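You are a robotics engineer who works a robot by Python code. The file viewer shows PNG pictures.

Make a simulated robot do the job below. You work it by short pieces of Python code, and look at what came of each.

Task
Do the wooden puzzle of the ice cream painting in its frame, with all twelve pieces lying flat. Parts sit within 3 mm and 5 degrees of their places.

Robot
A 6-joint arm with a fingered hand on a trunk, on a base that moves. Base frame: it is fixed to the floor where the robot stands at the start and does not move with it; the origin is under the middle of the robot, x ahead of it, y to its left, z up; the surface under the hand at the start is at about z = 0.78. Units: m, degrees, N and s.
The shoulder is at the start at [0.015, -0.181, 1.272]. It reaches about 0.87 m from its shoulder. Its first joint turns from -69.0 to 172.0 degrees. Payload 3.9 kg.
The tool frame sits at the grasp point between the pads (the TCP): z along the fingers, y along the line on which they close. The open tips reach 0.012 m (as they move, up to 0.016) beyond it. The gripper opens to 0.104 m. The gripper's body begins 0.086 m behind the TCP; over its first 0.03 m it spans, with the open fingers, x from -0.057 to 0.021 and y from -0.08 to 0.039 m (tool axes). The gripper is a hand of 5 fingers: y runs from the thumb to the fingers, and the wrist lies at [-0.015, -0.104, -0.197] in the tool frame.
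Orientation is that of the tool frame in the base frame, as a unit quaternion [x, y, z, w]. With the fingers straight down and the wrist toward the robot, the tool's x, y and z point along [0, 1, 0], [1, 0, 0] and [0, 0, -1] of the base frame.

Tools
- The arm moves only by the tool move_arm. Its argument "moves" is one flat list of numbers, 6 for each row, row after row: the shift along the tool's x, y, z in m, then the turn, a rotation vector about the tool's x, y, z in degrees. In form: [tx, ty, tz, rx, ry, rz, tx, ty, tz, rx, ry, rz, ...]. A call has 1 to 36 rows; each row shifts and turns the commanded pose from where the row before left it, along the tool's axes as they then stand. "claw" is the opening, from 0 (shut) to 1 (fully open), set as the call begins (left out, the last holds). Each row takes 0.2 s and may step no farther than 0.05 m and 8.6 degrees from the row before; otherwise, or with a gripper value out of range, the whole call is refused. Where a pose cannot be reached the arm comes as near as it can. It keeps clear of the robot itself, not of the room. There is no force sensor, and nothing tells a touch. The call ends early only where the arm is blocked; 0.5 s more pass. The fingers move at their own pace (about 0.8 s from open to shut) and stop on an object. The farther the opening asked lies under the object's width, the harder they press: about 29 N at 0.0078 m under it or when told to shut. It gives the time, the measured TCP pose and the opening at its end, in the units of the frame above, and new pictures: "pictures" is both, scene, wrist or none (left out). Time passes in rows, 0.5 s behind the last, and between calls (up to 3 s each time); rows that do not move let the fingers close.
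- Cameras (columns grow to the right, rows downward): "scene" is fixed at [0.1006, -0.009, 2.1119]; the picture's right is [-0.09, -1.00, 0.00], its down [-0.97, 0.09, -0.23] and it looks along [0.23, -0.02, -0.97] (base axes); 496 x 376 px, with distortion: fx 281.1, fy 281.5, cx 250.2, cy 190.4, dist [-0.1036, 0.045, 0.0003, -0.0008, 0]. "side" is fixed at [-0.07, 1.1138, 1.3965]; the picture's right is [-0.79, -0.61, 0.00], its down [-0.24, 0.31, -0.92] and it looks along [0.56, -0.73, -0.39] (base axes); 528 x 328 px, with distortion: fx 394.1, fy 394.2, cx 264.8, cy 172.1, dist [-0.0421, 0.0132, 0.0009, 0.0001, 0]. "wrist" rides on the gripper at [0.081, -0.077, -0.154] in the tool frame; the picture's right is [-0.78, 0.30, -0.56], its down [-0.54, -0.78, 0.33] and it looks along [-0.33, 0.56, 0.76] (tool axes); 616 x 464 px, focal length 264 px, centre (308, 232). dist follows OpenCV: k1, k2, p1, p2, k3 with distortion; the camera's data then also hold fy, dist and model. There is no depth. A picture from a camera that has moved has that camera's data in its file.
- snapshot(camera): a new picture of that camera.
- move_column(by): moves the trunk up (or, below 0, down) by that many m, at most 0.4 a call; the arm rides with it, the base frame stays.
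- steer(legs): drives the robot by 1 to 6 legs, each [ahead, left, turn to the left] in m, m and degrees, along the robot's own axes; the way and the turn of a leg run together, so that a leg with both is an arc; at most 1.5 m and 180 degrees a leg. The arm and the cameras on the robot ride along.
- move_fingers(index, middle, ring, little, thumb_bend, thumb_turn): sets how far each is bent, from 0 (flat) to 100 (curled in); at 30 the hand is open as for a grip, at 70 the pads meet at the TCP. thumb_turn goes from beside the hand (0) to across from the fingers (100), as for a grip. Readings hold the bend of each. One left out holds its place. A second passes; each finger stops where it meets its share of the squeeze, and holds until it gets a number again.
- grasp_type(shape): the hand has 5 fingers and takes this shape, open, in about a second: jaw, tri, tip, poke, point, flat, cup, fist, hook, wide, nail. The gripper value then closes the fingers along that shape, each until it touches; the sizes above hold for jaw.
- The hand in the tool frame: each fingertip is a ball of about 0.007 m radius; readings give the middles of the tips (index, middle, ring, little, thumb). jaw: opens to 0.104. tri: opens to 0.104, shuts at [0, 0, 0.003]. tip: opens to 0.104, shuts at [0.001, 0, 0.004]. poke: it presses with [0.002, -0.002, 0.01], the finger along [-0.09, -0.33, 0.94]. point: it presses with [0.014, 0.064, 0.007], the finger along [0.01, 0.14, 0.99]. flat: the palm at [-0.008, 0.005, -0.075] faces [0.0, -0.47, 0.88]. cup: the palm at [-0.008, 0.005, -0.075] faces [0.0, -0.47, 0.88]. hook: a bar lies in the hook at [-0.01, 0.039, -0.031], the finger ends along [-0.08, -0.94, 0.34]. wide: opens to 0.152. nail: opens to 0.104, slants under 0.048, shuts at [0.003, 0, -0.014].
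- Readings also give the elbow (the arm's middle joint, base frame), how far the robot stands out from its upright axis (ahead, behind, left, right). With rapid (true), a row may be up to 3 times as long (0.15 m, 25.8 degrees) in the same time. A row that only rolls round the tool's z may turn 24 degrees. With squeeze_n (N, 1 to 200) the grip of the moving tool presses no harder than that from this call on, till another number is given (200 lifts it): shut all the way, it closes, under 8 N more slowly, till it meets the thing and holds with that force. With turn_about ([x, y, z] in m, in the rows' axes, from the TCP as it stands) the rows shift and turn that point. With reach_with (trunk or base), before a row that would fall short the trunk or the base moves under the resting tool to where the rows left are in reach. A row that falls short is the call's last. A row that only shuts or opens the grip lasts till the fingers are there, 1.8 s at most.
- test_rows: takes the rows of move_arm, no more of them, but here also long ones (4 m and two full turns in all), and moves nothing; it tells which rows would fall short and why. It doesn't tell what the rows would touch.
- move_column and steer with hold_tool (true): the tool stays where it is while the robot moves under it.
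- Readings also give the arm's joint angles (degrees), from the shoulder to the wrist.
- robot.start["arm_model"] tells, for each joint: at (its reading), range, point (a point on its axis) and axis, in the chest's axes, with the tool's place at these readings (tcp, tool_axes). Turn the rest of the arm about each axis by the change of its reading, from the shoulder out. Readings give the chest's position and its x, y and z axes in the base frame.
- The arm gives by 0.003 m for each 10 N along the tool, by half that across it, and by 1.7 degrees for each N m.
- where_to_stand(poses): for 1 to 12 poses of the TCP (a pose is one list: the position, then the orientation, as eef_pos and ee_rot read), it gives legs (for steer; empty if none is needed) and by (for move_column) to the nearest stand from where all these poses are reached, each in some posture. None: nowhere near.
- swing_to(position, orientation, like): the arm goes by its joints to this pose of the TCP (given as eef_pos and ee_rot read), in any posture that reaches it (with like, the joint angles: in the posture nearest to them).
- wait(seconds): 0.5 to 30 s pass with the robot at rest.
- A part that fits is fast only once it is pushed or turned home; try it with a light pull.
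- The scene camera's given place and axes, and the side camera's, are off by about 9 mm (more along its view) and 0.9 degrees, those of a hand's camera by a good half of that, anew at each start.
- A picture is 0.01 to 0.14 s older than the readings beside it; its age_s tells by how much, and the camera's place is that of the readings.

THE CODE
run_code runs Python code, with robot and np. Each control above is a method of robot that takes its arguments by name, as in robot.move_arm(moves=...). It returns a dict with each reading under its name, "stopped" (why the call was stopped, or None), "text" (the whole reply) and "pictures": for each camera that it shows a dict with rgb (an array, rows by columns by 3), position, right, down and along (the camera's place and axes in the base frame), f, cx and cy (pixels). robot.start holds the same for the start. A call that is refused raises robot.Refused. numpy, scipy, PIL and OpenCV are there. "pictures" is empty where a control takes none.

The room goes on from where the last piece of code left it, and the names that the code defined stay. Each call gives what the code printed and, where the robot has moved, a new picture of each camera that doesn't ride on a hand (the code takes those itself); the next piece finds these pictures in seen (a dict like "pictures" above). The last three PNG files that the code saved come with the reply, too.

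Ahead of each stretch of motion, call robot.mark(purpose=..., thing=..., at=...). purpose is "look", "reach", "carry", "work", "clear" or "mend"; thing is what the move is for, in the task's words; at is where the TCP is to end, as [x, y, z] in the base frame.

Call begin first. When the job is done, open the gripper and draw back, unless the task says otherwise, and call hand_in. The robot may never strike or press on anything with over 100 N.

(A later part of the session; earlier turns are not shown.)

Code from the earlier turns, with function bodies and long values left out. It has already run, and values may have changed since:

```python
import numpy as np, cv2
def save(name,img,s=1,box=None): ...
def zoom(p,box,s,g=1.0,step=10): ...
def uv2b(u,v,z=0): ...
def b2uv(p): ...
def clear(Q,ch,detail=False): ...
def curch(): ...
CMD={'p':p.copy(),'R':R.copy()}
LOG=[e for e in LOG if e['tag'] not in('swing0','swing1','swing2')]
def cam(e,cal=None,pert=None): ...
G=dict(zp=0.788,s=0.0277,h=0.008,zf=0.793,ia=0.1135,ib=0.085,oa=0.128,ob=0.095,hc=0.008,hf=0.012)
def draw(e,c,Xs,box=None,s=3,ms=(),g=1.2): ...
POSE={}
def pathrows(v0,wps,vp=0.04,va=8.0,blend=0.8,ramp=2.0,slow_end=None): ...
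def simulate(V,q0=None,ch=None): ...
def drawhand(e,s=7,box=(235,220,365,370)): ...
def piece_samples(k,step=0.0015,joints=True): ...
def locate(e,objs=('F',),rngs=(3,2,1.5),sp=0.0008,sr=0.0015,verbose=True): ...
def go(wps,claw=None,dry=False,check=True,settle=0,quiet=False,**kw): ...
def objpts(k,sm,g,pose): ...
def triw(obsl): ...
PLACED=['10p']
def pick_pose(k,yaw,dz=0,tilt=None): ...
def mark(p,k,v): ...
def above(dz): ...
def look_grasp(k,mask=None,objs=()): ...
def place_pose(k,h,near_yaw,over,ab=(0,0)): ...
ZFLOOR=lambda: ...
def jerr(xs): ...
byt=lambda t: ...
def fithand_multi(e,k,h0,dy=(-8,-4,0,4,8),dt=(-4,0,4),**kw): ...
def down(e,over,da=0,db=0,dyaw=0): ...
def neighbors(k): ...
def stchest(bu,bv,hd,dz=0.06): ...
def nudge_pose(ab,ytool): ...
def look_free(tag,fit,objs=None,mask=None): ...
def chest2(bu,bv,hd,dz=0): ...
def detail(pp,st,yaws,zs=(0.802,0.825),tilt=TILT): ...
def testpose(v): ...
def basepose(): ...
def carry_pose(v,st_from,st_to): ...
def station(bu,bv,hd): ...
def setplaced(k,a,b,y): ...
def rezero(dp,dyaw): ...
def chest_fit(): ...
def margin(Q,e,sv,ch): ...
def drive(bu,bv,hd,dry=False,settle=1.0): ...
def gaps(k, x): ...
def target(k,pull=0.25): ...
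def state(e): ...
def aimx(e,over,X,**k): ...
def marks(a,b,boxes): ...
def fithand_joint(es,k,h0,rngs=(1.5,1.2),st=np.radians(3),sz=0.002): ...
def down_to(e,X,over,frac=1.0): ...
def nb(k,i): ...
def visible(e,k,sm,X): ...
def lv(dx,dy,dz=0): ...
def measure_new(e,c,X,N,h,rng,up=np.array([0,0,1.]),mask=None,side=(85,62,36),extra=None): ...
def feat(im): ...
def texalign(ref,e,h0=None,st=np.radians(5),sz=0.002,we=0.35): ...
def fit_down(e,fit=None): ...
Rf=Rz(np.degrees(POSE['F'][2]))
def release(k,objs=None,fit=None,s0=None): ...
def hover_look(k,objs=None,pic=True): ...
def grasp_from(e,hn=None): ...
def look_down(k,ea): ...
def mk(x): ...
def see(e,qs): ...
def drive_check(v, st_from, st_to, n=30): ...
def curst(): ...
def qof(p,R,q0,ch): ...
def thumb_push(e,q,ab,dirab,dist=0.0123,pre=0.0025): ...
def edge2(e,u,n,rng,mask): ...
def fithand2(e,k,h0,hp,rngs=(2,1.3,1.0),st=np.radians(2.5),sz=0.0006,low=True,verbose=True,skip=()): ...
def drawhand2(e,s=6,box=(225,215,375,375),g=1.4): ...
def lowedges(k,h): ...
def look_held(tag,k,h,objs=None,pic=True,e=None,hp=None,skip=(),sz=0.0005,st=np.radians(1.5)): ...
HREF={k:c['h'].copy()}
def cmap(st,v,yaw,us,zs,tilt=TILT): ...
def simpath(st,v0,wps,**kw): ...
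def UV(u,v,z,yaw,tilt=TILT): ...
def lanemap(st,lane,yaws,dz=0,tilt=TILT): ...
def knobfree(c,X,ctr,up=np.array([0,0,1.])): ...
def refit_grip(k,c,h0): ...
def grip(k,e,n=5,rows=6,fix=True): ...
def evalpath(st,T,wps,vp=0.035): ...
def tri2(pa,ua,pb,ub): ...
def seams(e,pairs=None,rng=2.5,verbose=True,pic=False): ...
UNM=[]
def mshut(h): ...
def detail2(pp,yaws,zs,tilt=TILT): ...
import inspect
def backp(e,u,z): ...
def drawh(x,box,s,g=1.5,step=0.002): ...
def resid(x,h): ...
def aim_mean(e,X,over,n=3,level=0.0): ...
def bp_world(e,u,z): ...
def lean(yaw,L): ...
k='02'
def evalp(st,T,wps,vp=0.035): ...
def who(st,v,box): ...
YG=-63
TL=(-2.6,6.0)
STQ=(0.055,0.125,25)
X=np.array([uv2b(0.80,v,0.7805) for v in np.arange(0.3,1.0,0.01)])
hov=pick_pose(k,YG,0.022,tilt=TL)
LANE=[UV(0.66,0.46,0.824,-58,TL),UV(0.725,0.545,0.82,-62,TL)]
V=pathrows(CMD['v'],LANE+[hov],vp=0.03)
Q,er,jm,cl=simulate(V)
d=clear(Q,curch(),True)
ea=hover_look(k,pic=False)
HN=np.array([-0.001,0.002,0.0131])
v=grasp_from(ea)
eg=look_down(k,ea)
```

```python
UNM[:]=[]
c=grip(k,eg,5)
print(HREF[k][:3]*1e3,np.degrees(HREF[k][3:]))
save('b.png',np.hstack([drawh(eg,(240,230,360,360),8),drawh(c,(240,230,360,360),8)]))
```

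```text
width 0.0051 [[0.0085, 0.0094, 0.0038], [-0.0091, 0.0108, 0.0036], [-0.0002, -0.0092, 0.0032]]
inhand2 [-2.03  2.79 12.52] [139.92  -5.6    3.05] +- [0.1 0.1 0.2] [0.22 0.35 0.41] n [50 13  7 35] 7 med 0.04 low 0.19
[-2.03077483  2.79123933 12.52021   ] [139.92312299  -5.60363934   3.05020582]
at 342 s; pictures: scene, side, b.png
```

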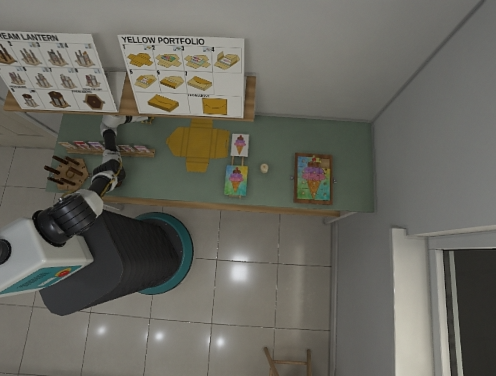

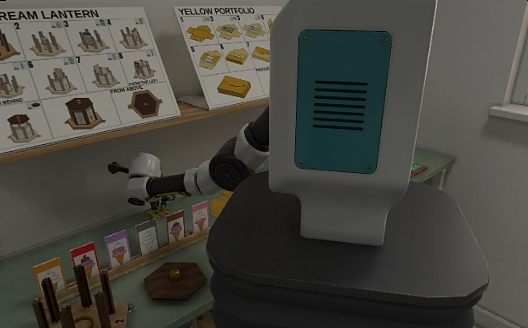

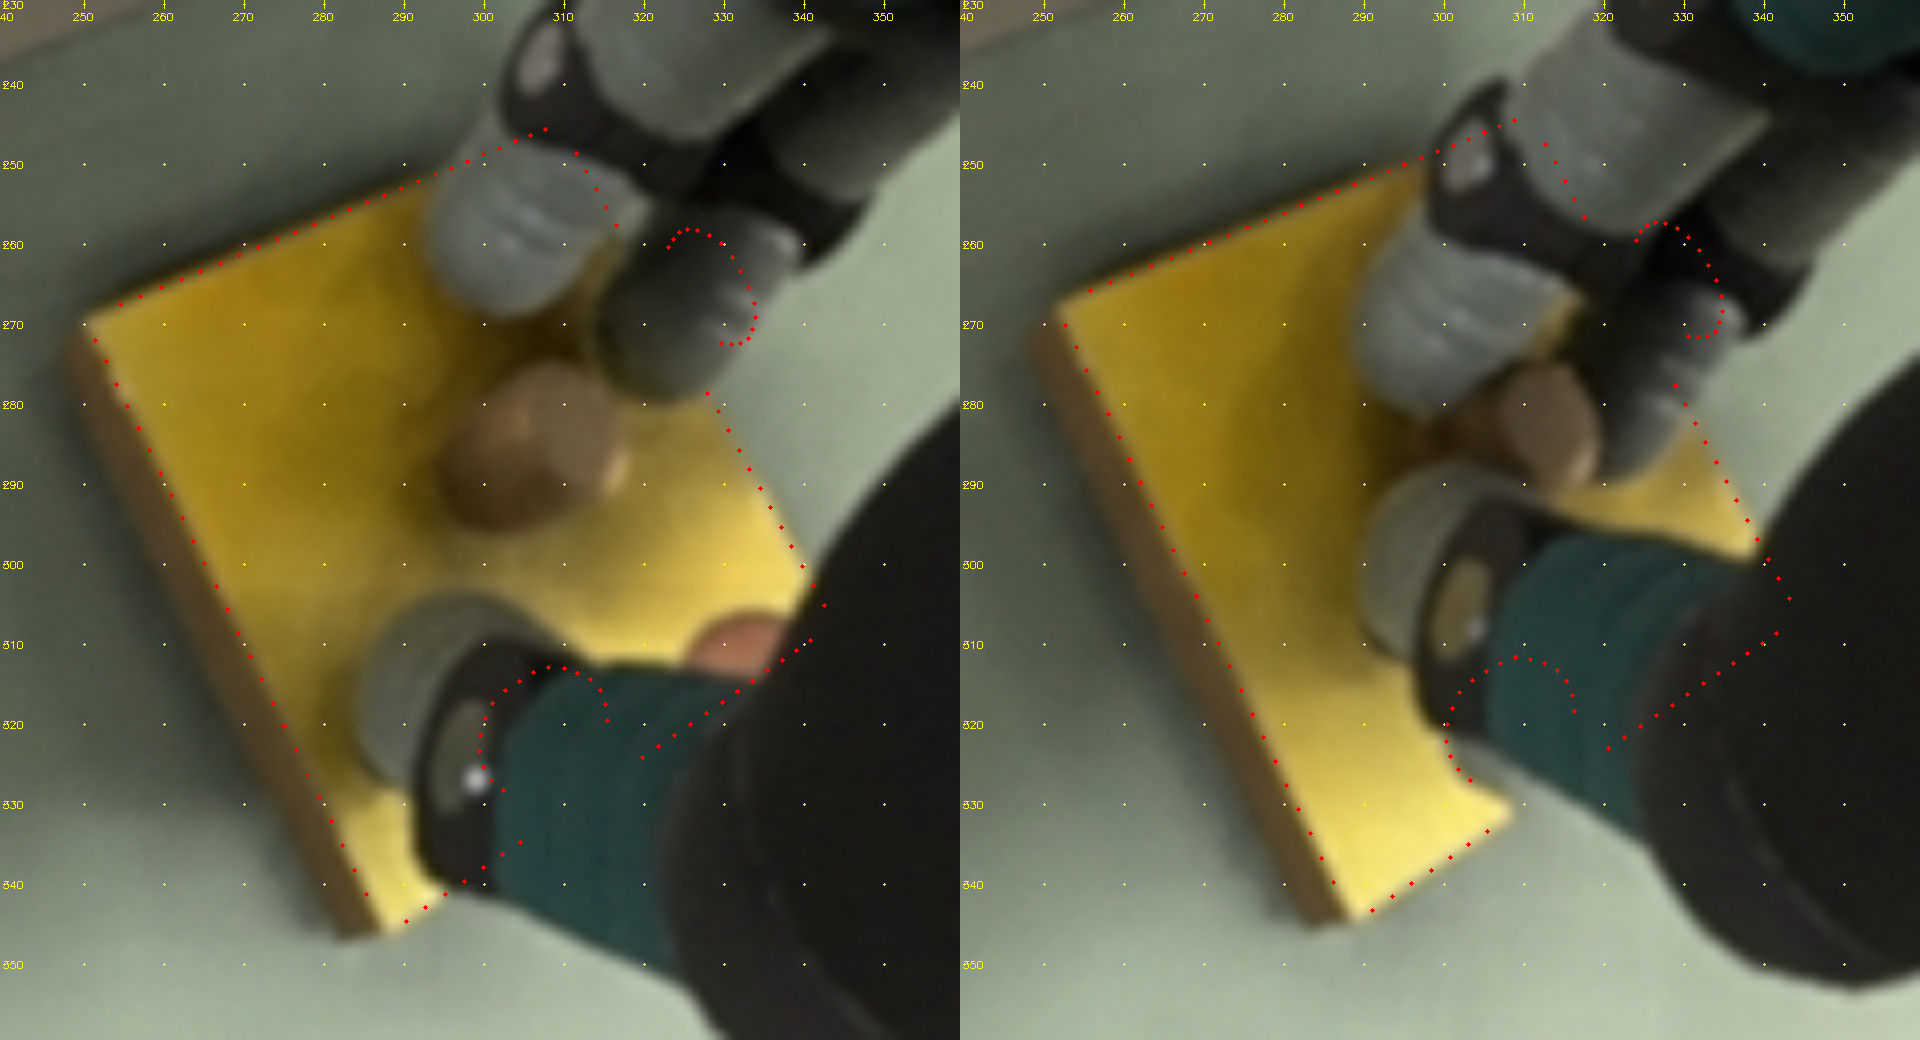

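```python
Tp=UV(0.61,0.43,0.853,-60,TL)
back=[above(0.018),UV(0.72,0.545,0.821,-62,TL),UV(0.66,0.46,0.826,-61,TL),Tp]
V=pathrows(CMD['v'],back,vp=0.03); Q,er,jm,cl=simulate(V); print(len(V),er,jm,cl)
st1=curst(); drive_check(Tp,st1,STQ,n=80)
Tq=carry_pose(Tp,station(*st1),station(*STQ)); print(b2uv(Tq[:3]),Tq[3:])
pl=place_pose(k,HREF[k],-150,0.029); print(b2uv(pl[:3]),pl[3:])
for mid in ([],[UV(0.59,-0.25,0.85,-100,TL)],[UV(0.60,-0.27,0.85,-100,TL)],[UV(0.58,-0.30,0.85,-110,TL)]):
    print(evalp(STQ,Tq,mid+[pl]))
print(simpath(STQ,Tq,[UV(0.59,-0.25,0.85,-100,TL),pl,place_pose(k,HREF[k],-150,0.0)]))
```

```text
11 1.9454436558051472e-05 35.54700404272687 {'backwall': (0.021, 0), 'shelf': (0.025, 5), 'cards': (0.027, 0), 'backL': (0.019, 0), 'self': (0.047, 0)}
q [-18.  40.   0. 101.  -3. -79. 102.] er 0.0000 {'shelf': 0.039, 'bracket': 0.024, 'easel': 0.038}
[ 0.61227992 -0.14002458  0.853     ] [-60.7  -2.6   6. ]
[ 0.55832996 -0.33368154  0.83178131] [-149.30391744   -3.05020582    5.60363934]
er 0.0000 q1 -18 q2 40..51 el 64 q6 -79 sv 0.044 dq 5 bracket 0.044@0
er 0.0000 q1 -19 q2 40..51 el 64 q6 -79 sv 0.044 dq 6 bracket 0.044@0
er 0.0000 q1 -20 q2 40..51 el 64 q6 -79 sv 0.044 dq 6 bracket 0.044@0
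er 0.0000 q1 -23 q2 40..56 el 64 q6 -79 sv 0.044 dq 7 bracket 0.044@0
(14, np.float64(0.0), np.float64(10.7), {'bracket': (0.047, 0)}, array([   2.,   46.,    0.,   55.,   26., -101.,  153.]))
at 342 s; pictures: none, as the robot has not moved
```

```python
Tp=UV(0.602,0.43,0.853,-55,TL); drive_check(Tp,st1,STQ,n=80)
back=[above(0.018),UV(0.72,0.545,0.821,-62,TL),UV(0.66,0.46,0.826,-59,TL),Tp]
mark('carry','02',place_pose(k,HREF[k],-150,0.0))
go(back,vp=0.03,settle=1)
e=look_held('h02t',k,HREF[k],objs=(),st=np.radians(2.5))
drive(*STQ,dry=True)
```

```text
q [-23.  42.   0. 103.  -2. -76. 102.] er 0.0000 {'shelf': 0.05, 'bracket': 0.035, 'candle': 0.055, 'easel': 0.038}
rows 12 ikerr 0.0000 jm 35.7 {'backwall': (0.021, 0), 'shelf': (0.025, 5), 'cards': (0.027, 0), 'backL': (0.019, 0), 'self': (0.047, 0)} qend [-23.  42.   0. 104.  -2. -76. 102.] maxdq 8.0
t 344.9 stop None p [0.6681, 0.3247, 0.8589] uv [0.6046 0.4316 0.8589] yaw -54.8 z [ 0.113  0.015 -0.994] w 0.0027 q [-21.7, 41.6, 0.0, 104.5, -2.6, -77.3, 100.6] trunk [-0.432, 0.026] base [0.1636, 0.6703, 25.7]
  meas-cmd mm [2.8 1.1 5.9] deg [-0.49 -0.07  0.32]
inhand2 [-2.52  2.96 12.96] [138.7   -4.48   3.02] +- [0.09 0.1  0.19] [0.22 0.36 0.42] n [50 14  6 33] 10 med 0.10 low 0.21
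  w 0.0027 [[8.5, 9.4, 3.8], [-9.1, 10.8, 3.6], [-0.2, -9.2, 3.2]]
leg [-0.318 -0.465] -0.7 {'shelf': 0.048, 'bracket': 0.031, 'candle': 0.059, 'easel': 0.045}
at 345 s; pictures: scene, side, b.png
```

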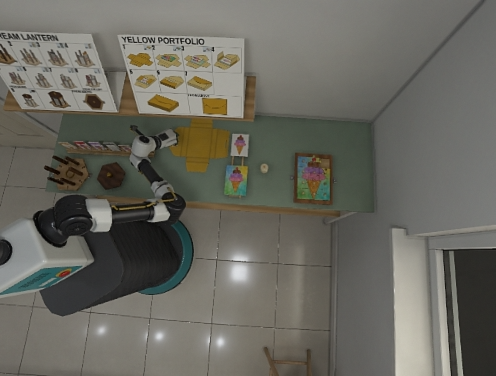

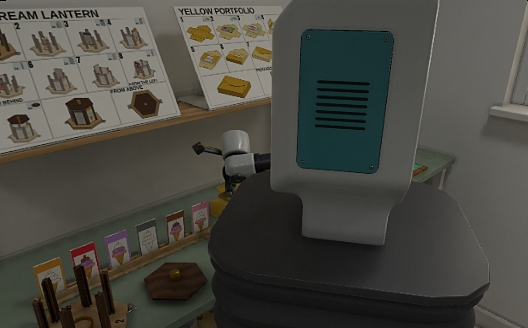

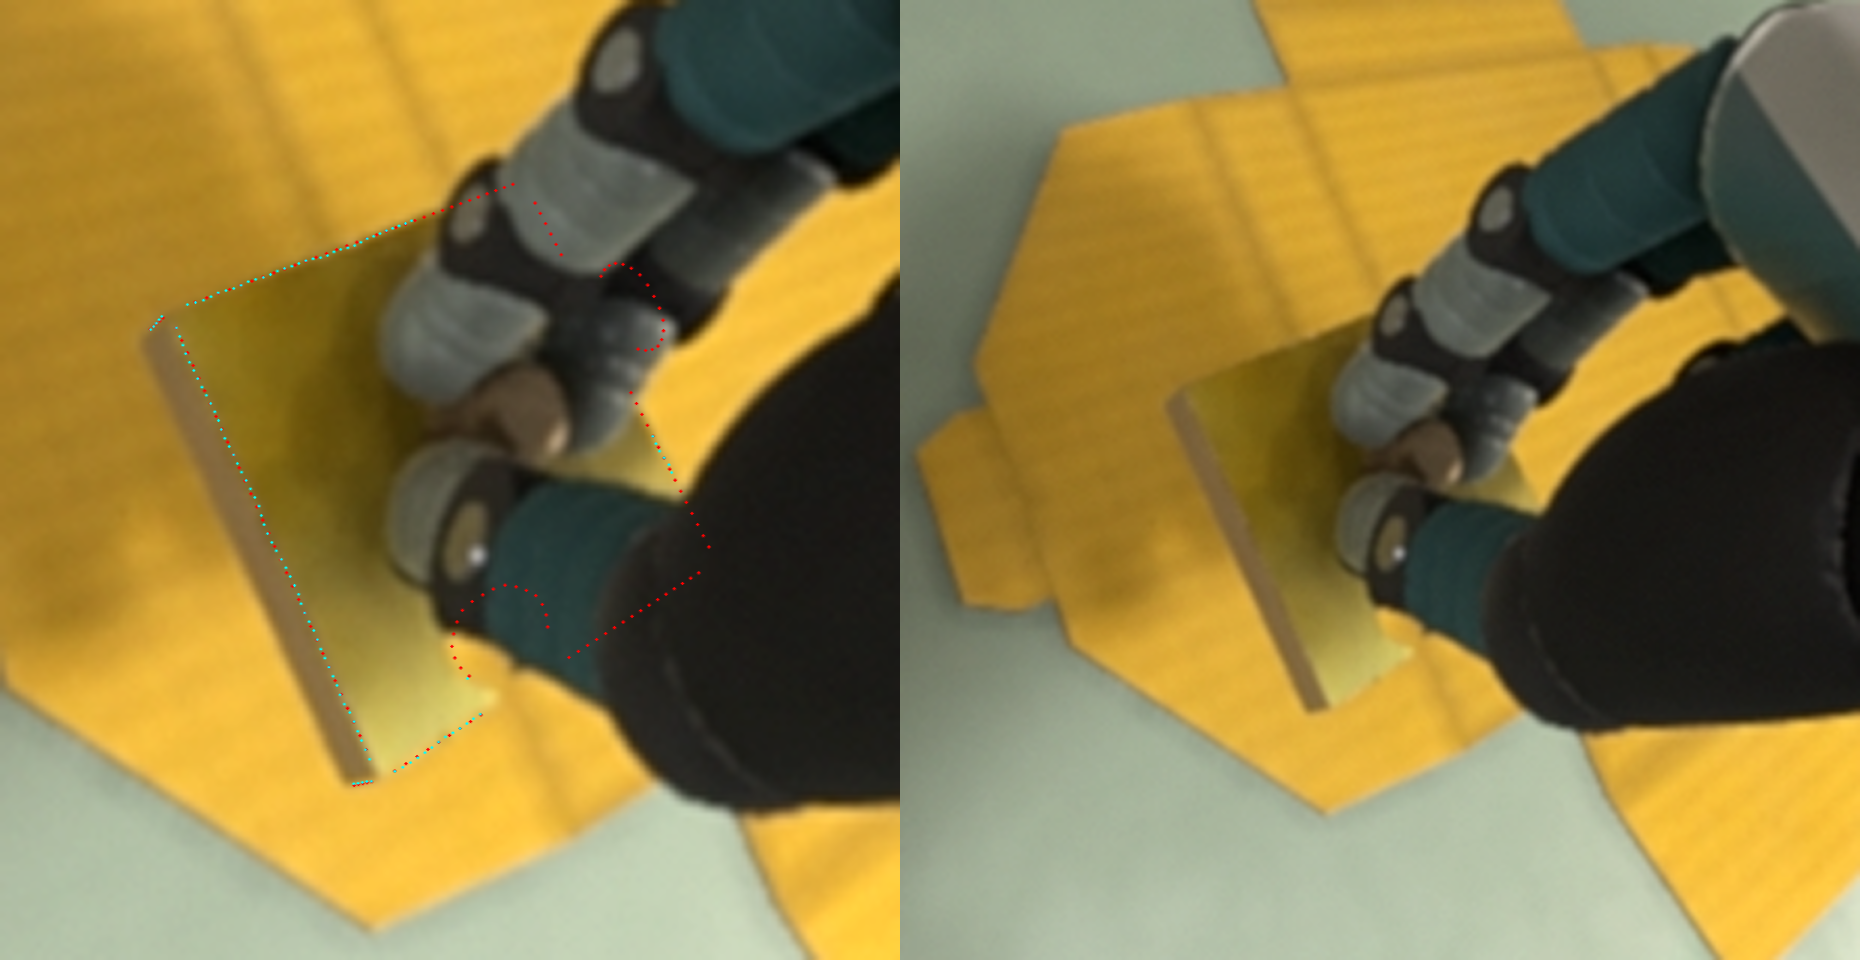

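```python
HREF[k]=e['h'].copy()
drive(*STQ)
print(curst(),b2uv(CMD['p']),CMD['v'][3:])
e=look_held('h02u',k,HREF[k],objs=(),st=np.radians(2),pic=False)
pl=place_pose(k,e['h'],-150,0.029); print(b2uv(pl[:3]),pl[3:])
W=[UV(0.59,-0.25,0.85,-100,TL),pl]
go(W+[place_pose(k,e['h'],-150,0.0)],dry=True)
save('b.png',draw(e,cam(e),[objpts(q,piece_samples(q[:2],0.003),G,POSE[q])[0] for q in PLACED],(0,0,616,464),2,g=1.3))
```

```text
leg [-0.318 -0.465] -0.7 {'shelf': 0.048, 'bracket': 0.031, 'candle': 0.059, 'easel': 0.045}
t 349.9 stop None p [0.5883, -0.2275, 0.8578] uv [ 0.618  -0.1262  0.8578] yaw -54.3 z [ 0.113  0.015 -0.994] w 0.0027 q [-21.7, 41.6, 0.0, 104.5, -2.7, -77.3, 100.6] trunk [-0.432, 0.026] base [0.0859, 0.1128, 26.0]
  base uv [0.0659 0.1255 0.    ]
(np.float64(0.06588554495478005), np.float64(0.12554578832446614), 26.0) [ 0.61507458 -0.12771231  0.853     ] [-54.59447524  -2.6          6.        ]
inhand2 [-3.    3.45 14.05] [139.05  -5.35   2.82] +- [0.09 0.09 0.19] [0.2  0.37 0.42] n [50 13  7 35] 10 med 0.08 low 0.12
  w 0.0027 [[8.5, 9.4, 3.8], [-9.1, 10.8, 3.6], [-0.2, -9.2, 3.2]]
[ 0.55939833 -0.33384823  0.83337163] [-148.43357123   -2.81650595    5.34934911]
rows 15 ikerr 0.0000 jm 11.9 {'bracket': (0.042, 0)} qend [  -4.   48.    0.   60.   31. -100.  155.] maxdq 7.0
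every row is in reach
fingertips at the last pose, as now bent (base frame): [[0.497, -0.435, 0.808], [0.485, -0.421, 0.807], [0.49, -0.391, 0.872], [0.486, -0.381, 0.876], [0.507, -0.418, 0.808]]
at 350 s; pictures: scene, side, b.png
```

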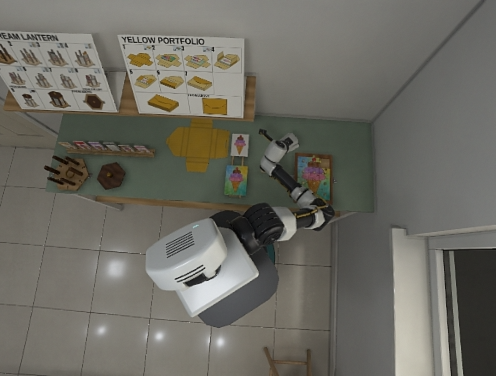

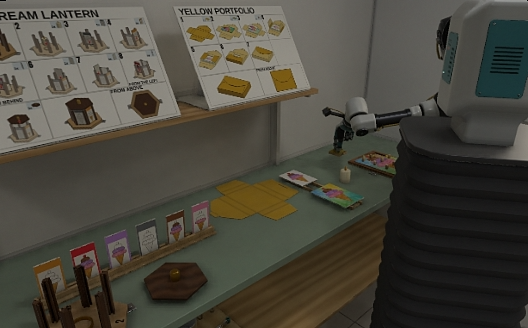

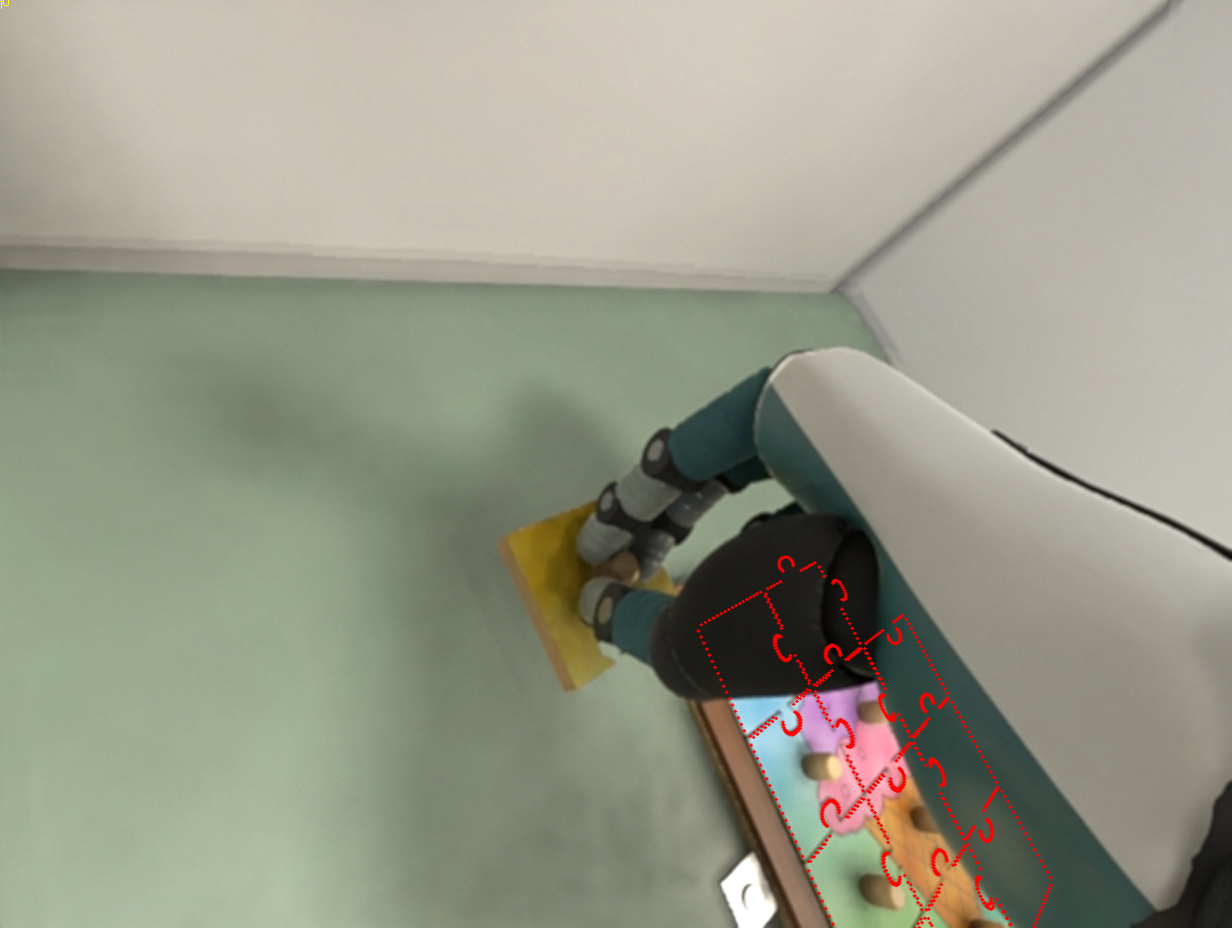

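```python
et_=[x for x in LOG if x['tag']=='h02t'][-1]
save('b.png',np.hstack([drawh(x,(245,240,345,350),6,step=0.004) for x in (c,et_,e)]))
save('c.png',np.hstack([zoom(x['im'].clip(0,255).astype(np.uint8),(285,255,335,305),13,2.0,10) for x in (c,et_,e)]))
```

```text
at 350 s; pictures: b.png, c.png
```

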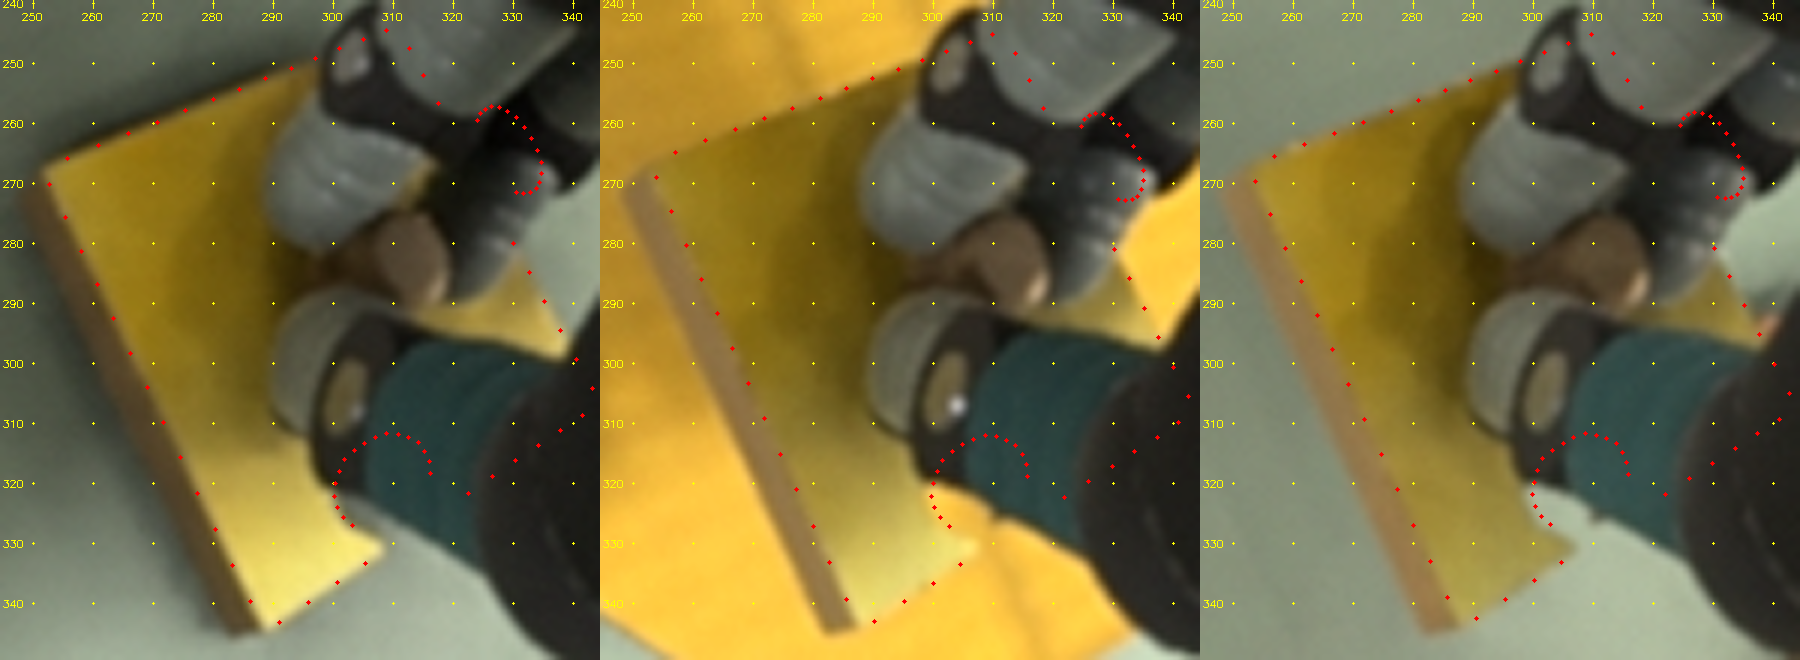

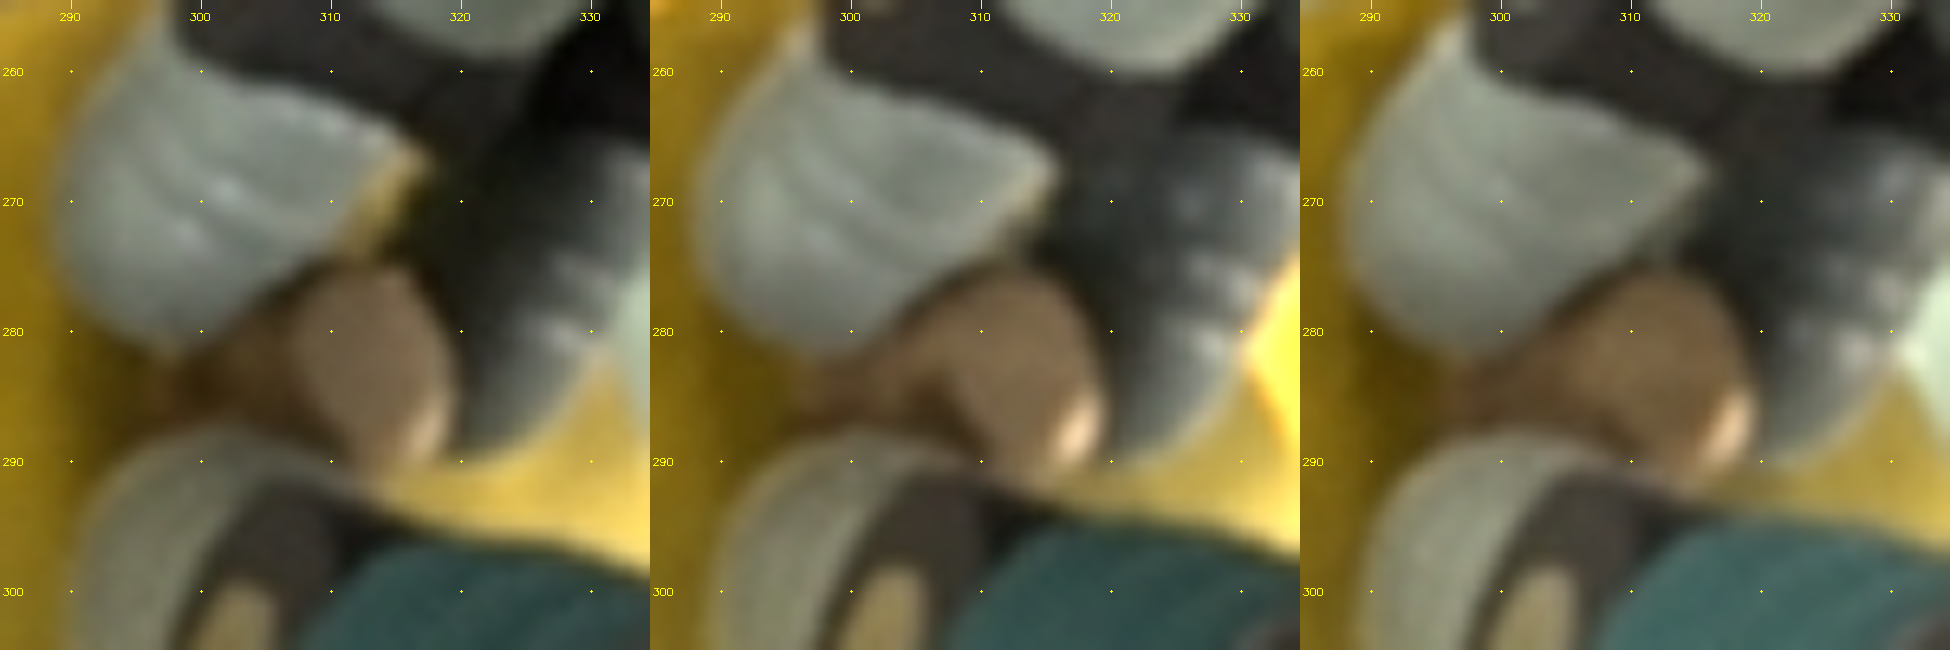

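```python
HREF[k]=np.r_[np.array([-2.5,3.05,13.1])*1e-3,np.radians([139.0,-5.1,2.95])]
pl=place_pose(k,HREF[k],-150,0.027)
go([UV(0.59,-0.25,0.85,-100,TL),pl],settle=2)
OBJ=['F','00p','01p','12p']
e=look_held('h02a',k,HREF[k],objs=['F'],st=np.radians(1.5),sz=0.0002)
```

```text
rows 16 ikerr 0.0000 jm 11.6 {'bracket': (0.042, 0)} qend [  -9.   53.    0.   67.   38. -103.  158.] maxdq 6.0
t 353.8 stop None p [0.4999, -0.4229, 0.8365] uv [ 0.5634 -0.3336  0.8365] yaw -147.7 z [ 0.009 -0.108 -0.994] w 0.0032 q [-10.7, 54.4, 0.0, 71.1, 39.7, -104.3, 160.4] trunk [-0.432, 0.026] base [0.0859, 0.1129, 26.0]
  meas-cmd mm [ 4.6 -0.5  6.1] deg [-0.29 -0.28  0.8 ]
inhand2 [-2.34  3.09 13.34] [138.63  -5.94   4.26] +- [0.08 0.09 0.15] [0.22 0.33 0.43] n [50 13  7 35] 1 med 0.07 low 0.32
locate n 96 med 0.12 pert [-0.68  2.14  0.  ] [-0.02  0.02 -0.11] +- [0.1  0.13 0.21] true-cmd [ 4.61 -0.19  5.72]
STATE [0.9  0.52 0.39] over 27.78 tilt [-0.61 -1.18]
  w 0.0032 [[8.4, 8.0, 4.2], [-9.1, 10.8, 3.6], [-0.2, -9.2, 3.2]]
at 354 s; pictures: scene, side, b.png
```

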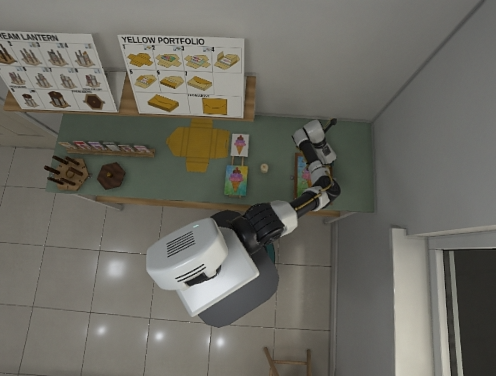

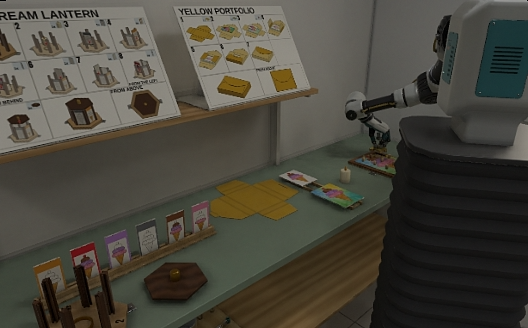

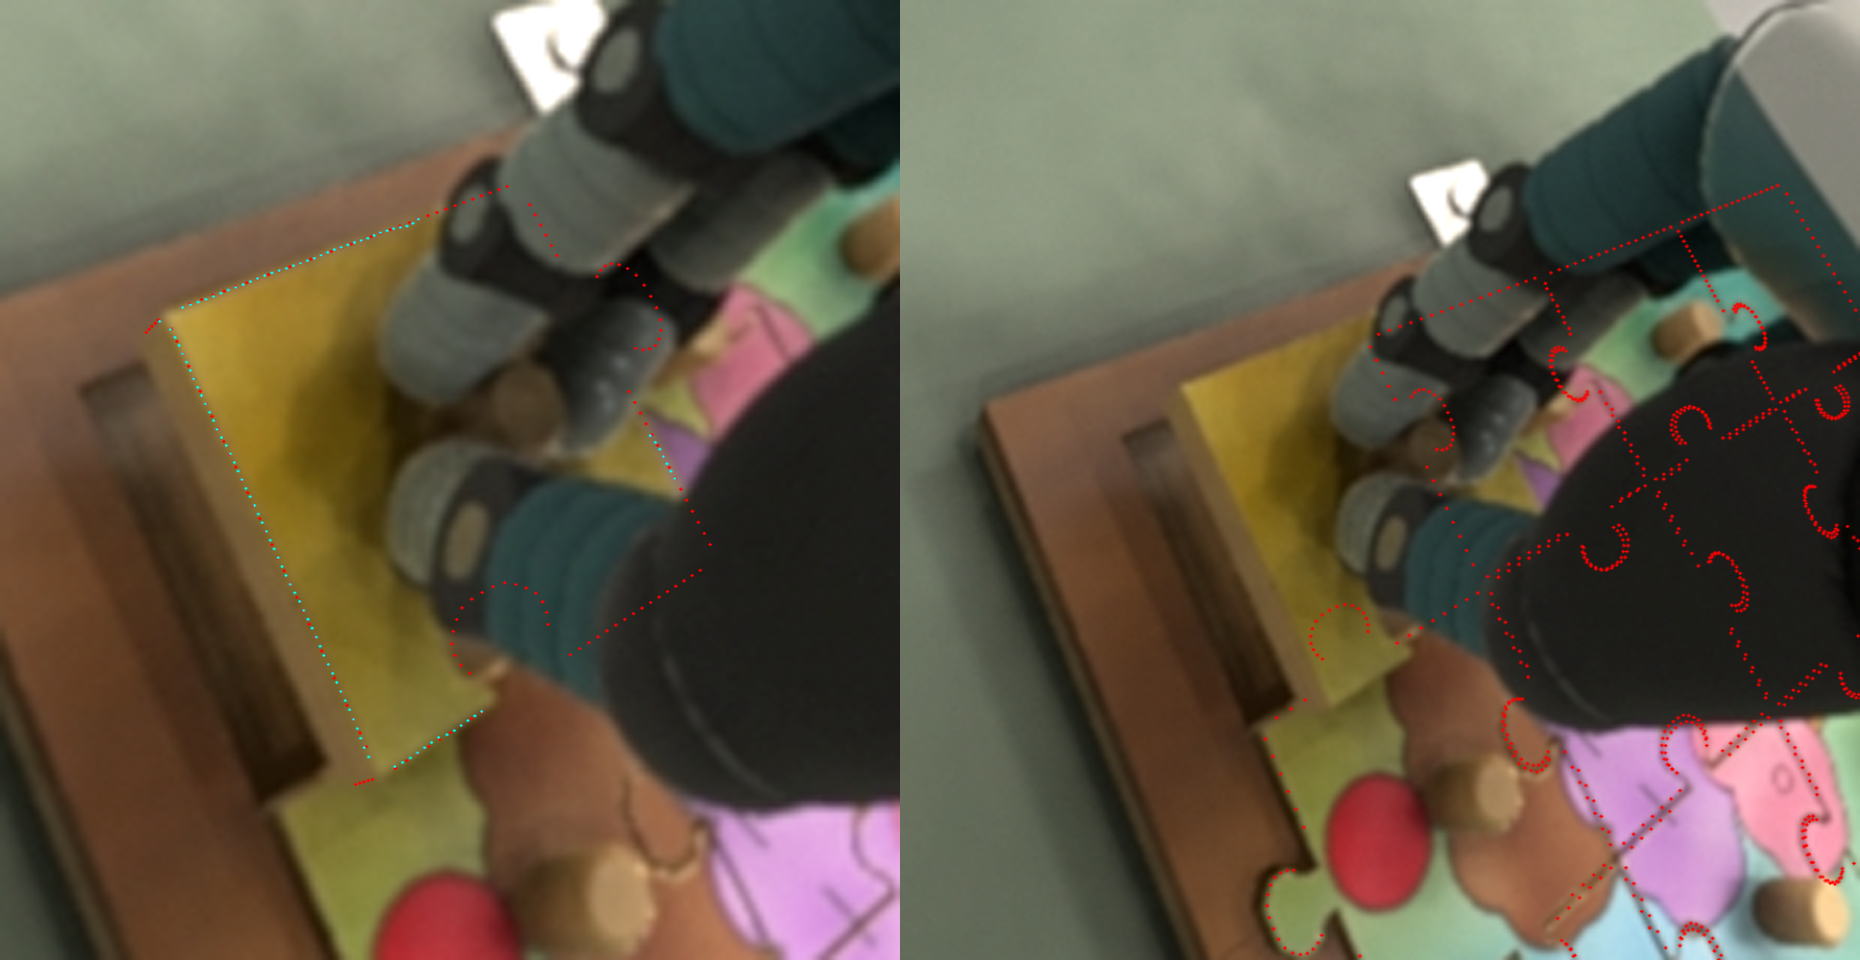

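```python
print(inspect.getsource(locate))
print(see(e,['01p','00p']))
for objs in (['F','01p'],['F','01p','00p'],['01p','00p']):
    locate(e,objs); s=state(e); print(objs,s[0].round(2),round(s[1],2),s[2].round(2)); 
locate(e,['F','01p','00p']); print(see(e,['01p','00p'])); seams(e)
save('b.png',draw(e,cam(e),[objpts(q,piece_samples(q[:2],0.003),G,POSE[q])[0] for q in PLACED],(180,200,480,464),4,g=1.5))
```

```text
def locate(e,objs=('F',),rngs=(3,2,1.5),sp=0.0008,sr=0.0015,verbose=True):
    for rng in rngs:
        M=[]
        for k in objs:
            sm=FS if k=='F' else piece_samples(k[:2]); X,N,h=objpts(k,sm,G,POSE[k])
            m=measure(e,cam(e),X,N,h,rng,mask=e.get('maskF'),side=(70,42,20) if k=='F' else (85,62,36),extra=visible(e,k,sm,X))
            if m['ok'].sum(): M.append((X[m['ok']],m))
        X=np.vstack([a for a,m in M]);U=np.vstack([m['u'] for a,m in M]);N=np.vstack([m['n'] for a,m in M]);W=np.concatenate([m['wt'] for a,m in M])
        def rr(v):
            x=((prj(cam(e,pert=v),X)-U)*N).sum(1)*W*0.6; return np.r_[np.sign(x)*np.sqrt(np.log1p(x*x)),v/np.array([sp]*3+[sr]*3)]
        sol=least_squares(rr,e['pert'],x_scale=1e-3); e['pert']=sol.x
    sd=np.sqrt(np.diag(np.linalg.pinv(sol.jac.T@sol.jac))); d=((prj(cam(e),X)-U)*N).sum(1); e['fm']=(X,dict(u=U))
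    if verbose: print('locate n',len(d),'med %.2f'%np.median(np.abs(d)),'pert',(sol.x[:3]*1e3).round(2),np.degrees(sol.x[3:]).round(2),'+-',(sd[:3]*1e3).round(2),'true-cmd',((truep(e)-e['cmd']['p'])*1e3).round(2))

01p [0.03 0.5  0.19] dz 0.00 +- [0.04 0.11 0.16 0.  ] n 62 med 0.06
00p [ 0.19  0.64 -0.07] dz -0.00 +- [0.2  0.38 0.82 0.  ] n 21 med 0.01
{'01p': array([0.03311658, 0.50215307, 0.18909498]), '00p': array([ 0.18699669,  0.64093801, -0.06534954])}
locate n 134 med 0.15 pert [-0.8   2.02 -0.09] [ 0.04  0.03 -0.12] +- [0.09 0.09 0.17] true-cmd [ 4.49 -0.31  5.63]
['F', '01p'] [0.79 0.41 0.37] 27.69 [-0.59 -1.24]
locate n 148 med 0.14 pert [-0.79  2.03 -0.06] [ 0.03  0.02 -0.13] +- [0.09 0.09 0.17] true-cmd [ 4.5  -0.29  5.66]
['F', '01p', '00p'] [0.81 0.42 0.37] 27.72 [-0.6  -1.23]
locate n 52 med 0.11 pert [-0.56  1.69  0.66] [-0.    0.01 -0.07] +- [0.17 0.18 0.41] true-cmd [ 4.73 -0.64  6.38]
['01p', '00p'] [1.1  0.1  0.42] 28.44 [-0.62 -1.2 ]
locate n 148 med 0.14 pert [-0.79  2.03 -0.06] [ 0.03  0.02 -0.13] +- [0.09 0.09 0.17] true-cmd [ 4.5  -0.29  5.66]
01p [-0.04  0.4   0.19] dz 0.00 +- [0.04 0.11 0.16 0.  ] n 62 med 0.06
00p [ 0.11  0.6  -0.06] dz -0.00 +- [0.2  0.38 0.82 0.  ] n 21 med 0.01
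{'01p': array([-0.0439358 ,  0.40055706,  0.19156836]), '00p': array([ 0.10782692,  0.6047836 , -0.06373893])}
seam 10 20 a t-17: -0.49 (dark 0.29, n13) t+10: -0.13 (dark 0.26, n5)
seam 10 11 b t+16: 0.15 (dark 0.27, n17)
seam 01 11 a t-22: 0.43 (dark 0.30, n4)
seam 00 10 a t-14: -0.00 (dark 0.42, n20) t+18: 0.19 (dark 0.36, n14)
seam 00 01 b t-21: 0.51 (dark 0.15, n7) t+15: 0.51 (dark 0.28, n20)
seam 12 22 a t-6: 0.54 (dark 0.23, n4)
at 354 s; pictures: b.png
```

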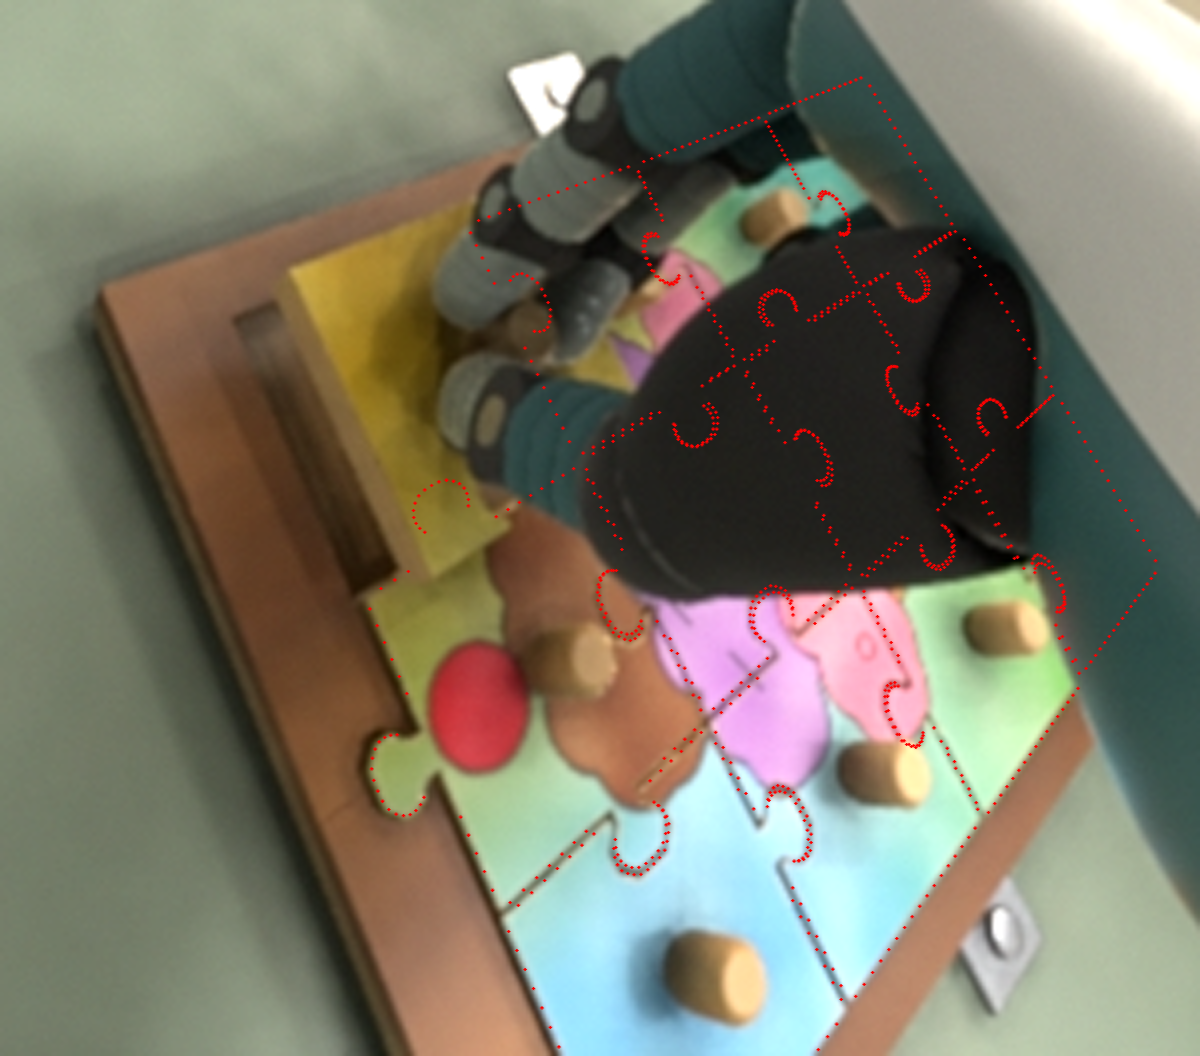

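```python
setplaced('01p',-0.07,0.4,0.1)
X1=target('02',0.05); print({a:round(float(b),2) for a,b in gaps('02',X1).items()})
OBJ=['F','01p','00p']; HREF[k]=0.5*(HREF[k]+e['h']); HREF[k][3]=e['h'][3]
v=aimx(e,0.0103,X1,level=0.6); print((Rf.T@(v-CMD['v'])[:3])*1e3,(v-CMD['v'])[3:])
go([v],settle=1,vp=0.012,va=3,quiet=True)
e=look_held('h02b',k,e['h'],st=np.radians(1.5),sz=0.0002,objs=OBJ)
```

```text
target [ 0.1  -0.06 -0.03] min gap 0.25
{(0, -26.6): 0.33, (0, 26.6): 0.31, (1, -26.6): 1.32, (1, 26.6): 1.2, (1, 'j'): 0.31, (2, -26.6): 0.25, (2, 26.6): 1.08, (2, 'j'): 0.3, (3, -26.6): 0.56, (3, 26.6): 0.53}
[ -0.52221217  -0.15705056 -17.46317494] [-0.3755219  -0.75906677  0.31906498]
t 355.0 stop None p [0.4985, -0.4228, 0.819] uv [ 0.562  -0.3337  0.819 ] yaw -148.4 z [-0.004 -0.119 -0.993] w 0.0032 q [-6.0, 50.1, 0.0, 64.9, 33.2, -103.8, 157.3] trunk [-0.432, 0.026] base [0.0859, 0.1129, 26.0]
  meas-cmd mm [ 3.7 -0.4  6.1] deg [-0.26 -0.04  0.59]
inhand2 [-2.23  3.09 13.42] [138.69  -6.19   3.44] +- [0.08 0.09 0.15] [0.23 0.36 0.42] n [50 13  7 35] 3 med 0.05 low 0.13
locate n 117 med 0.15 pert [-1.09  0.33 -0.05] [ 0.06  0.01 -0.02] +- [0.07 0.07 0.14] true-cmd [ 4.4  -0.36  5.55]
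STATE [-0.06 -0.21 -0.02] over 10.14 tilt [ 0.75 -0.14]
  w 0.0032 [[8.4, 8.0, 4.2], [-9.1, 10.8, 3.6], [-0.2, -9.2, 3.2]]
at 355 s; pictures: scene, side, b.png
```

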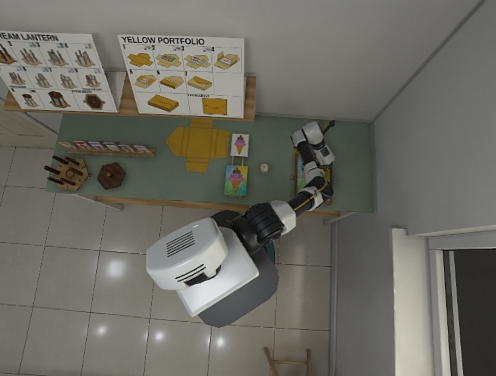

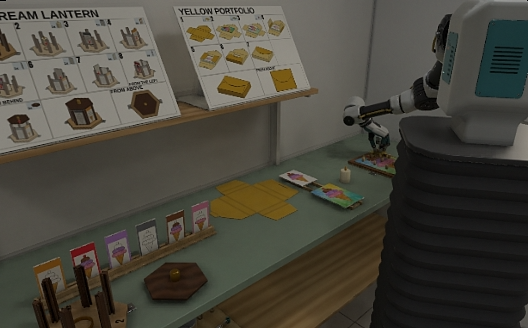

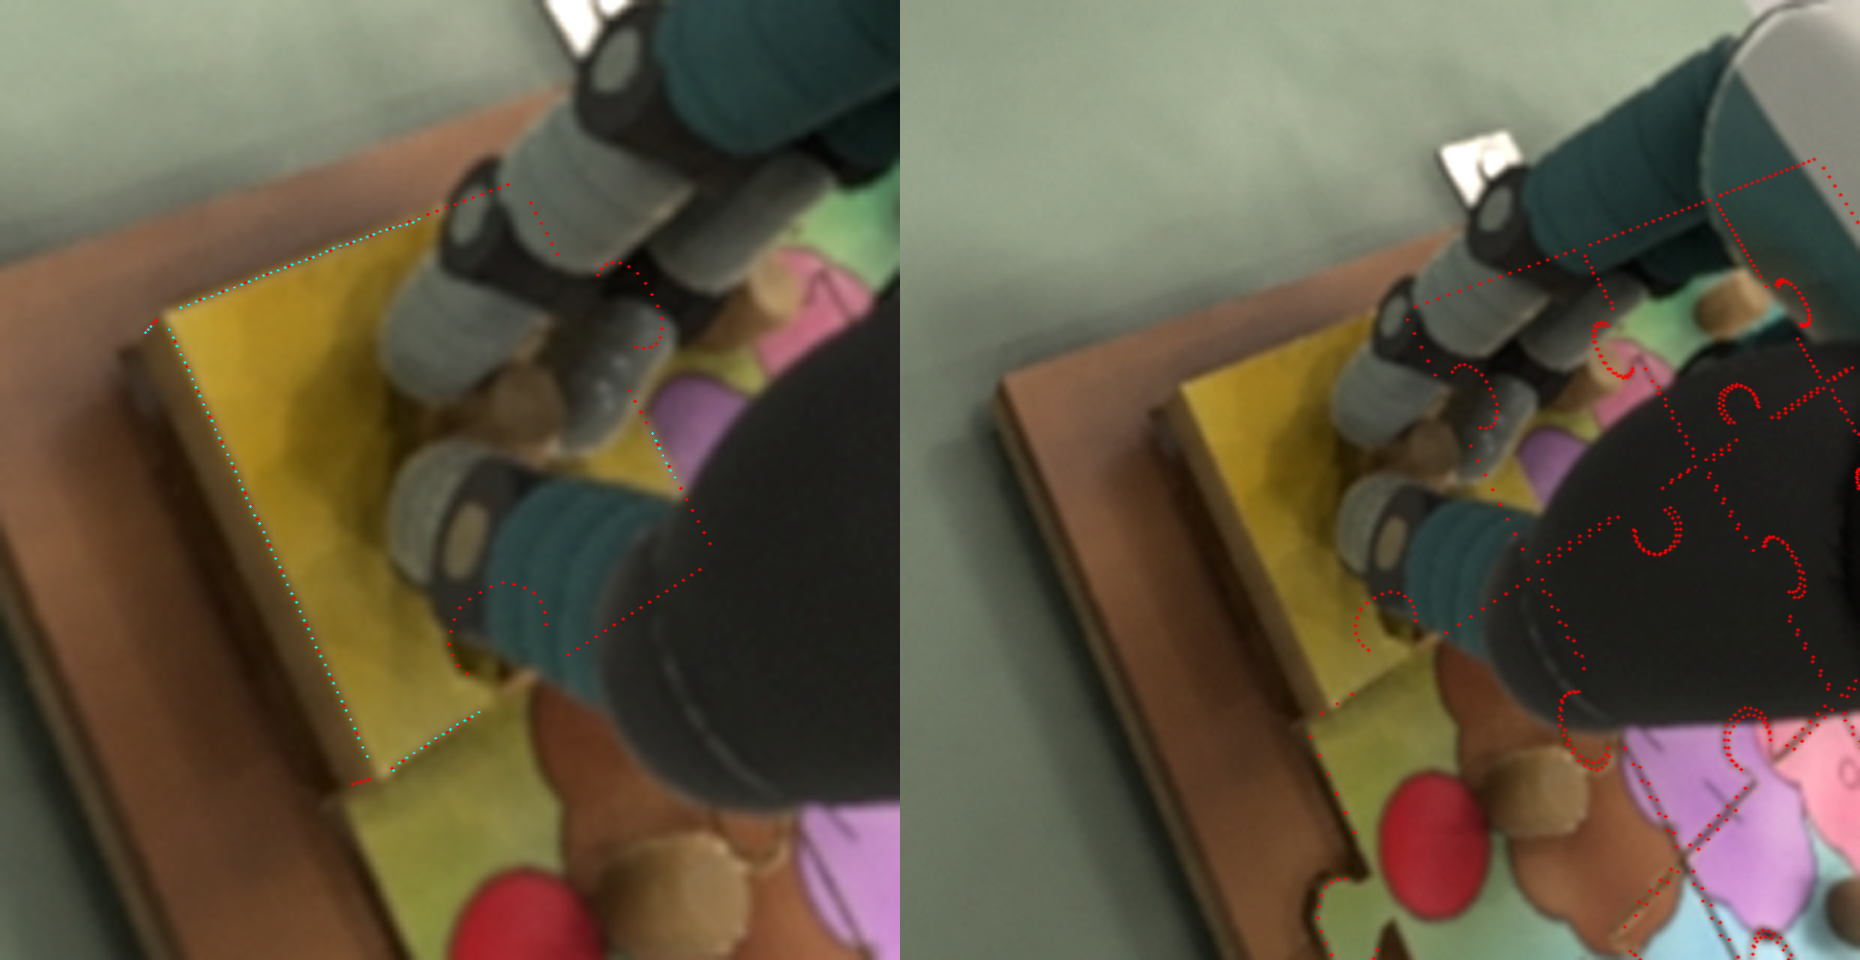

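```python
v=down(e,0.0062,0.0003,0.00015,0.0)
go([v],settle=1,vp=0.004,quiet=True)
e=look_held('h02c',k,e['h'],st=np.radians(2.5),sz=0.0003,objs=OBJ)
```

```text
t 356.2 stop None p [0.4979, -0.4227, 0.8144] uv [ 0.5614 -0.3337  0.8144] yaw -148.4 z [-0.004 -0.121 -0.993] w 0.0028 q [-5.4, 49.5, 0.0, 64.0, 32.3, -103.3, 156.9] trunk [-0.432, 0.026] base [0.0859, 0.1129, 26.0]
  meas-cmd mm [ 2.8 -0.4  5.4] deg [-0.41 -0.09  0.6 ]
inhand2 [-1.76  3.31 13.58] [139.19  -4.3    4.93] +- [0.09 0.1  0.19] [0.22 0.35 0.4 ] n [50 13  6 37] 7 med 0.06 low 0.09
locate n 119 med 0.21 pert [-0.01  0.7   0.4 ] [ 0.07  0.   -0.01] +- [0.07 0.07 0.15] true-cmd [ 3.86 -0.12  5.85]
STATE [ 0.17 -0.51  0.67] over 6.40 tilt [-1.66  0.34]
  w 0.0028 [[8.4, 8.0, 4.2], [-9.1, 10.8, 3.6], [-0.1, -8.0, 2.7]]
at 356 s; pictures: scene, side, b.png
```

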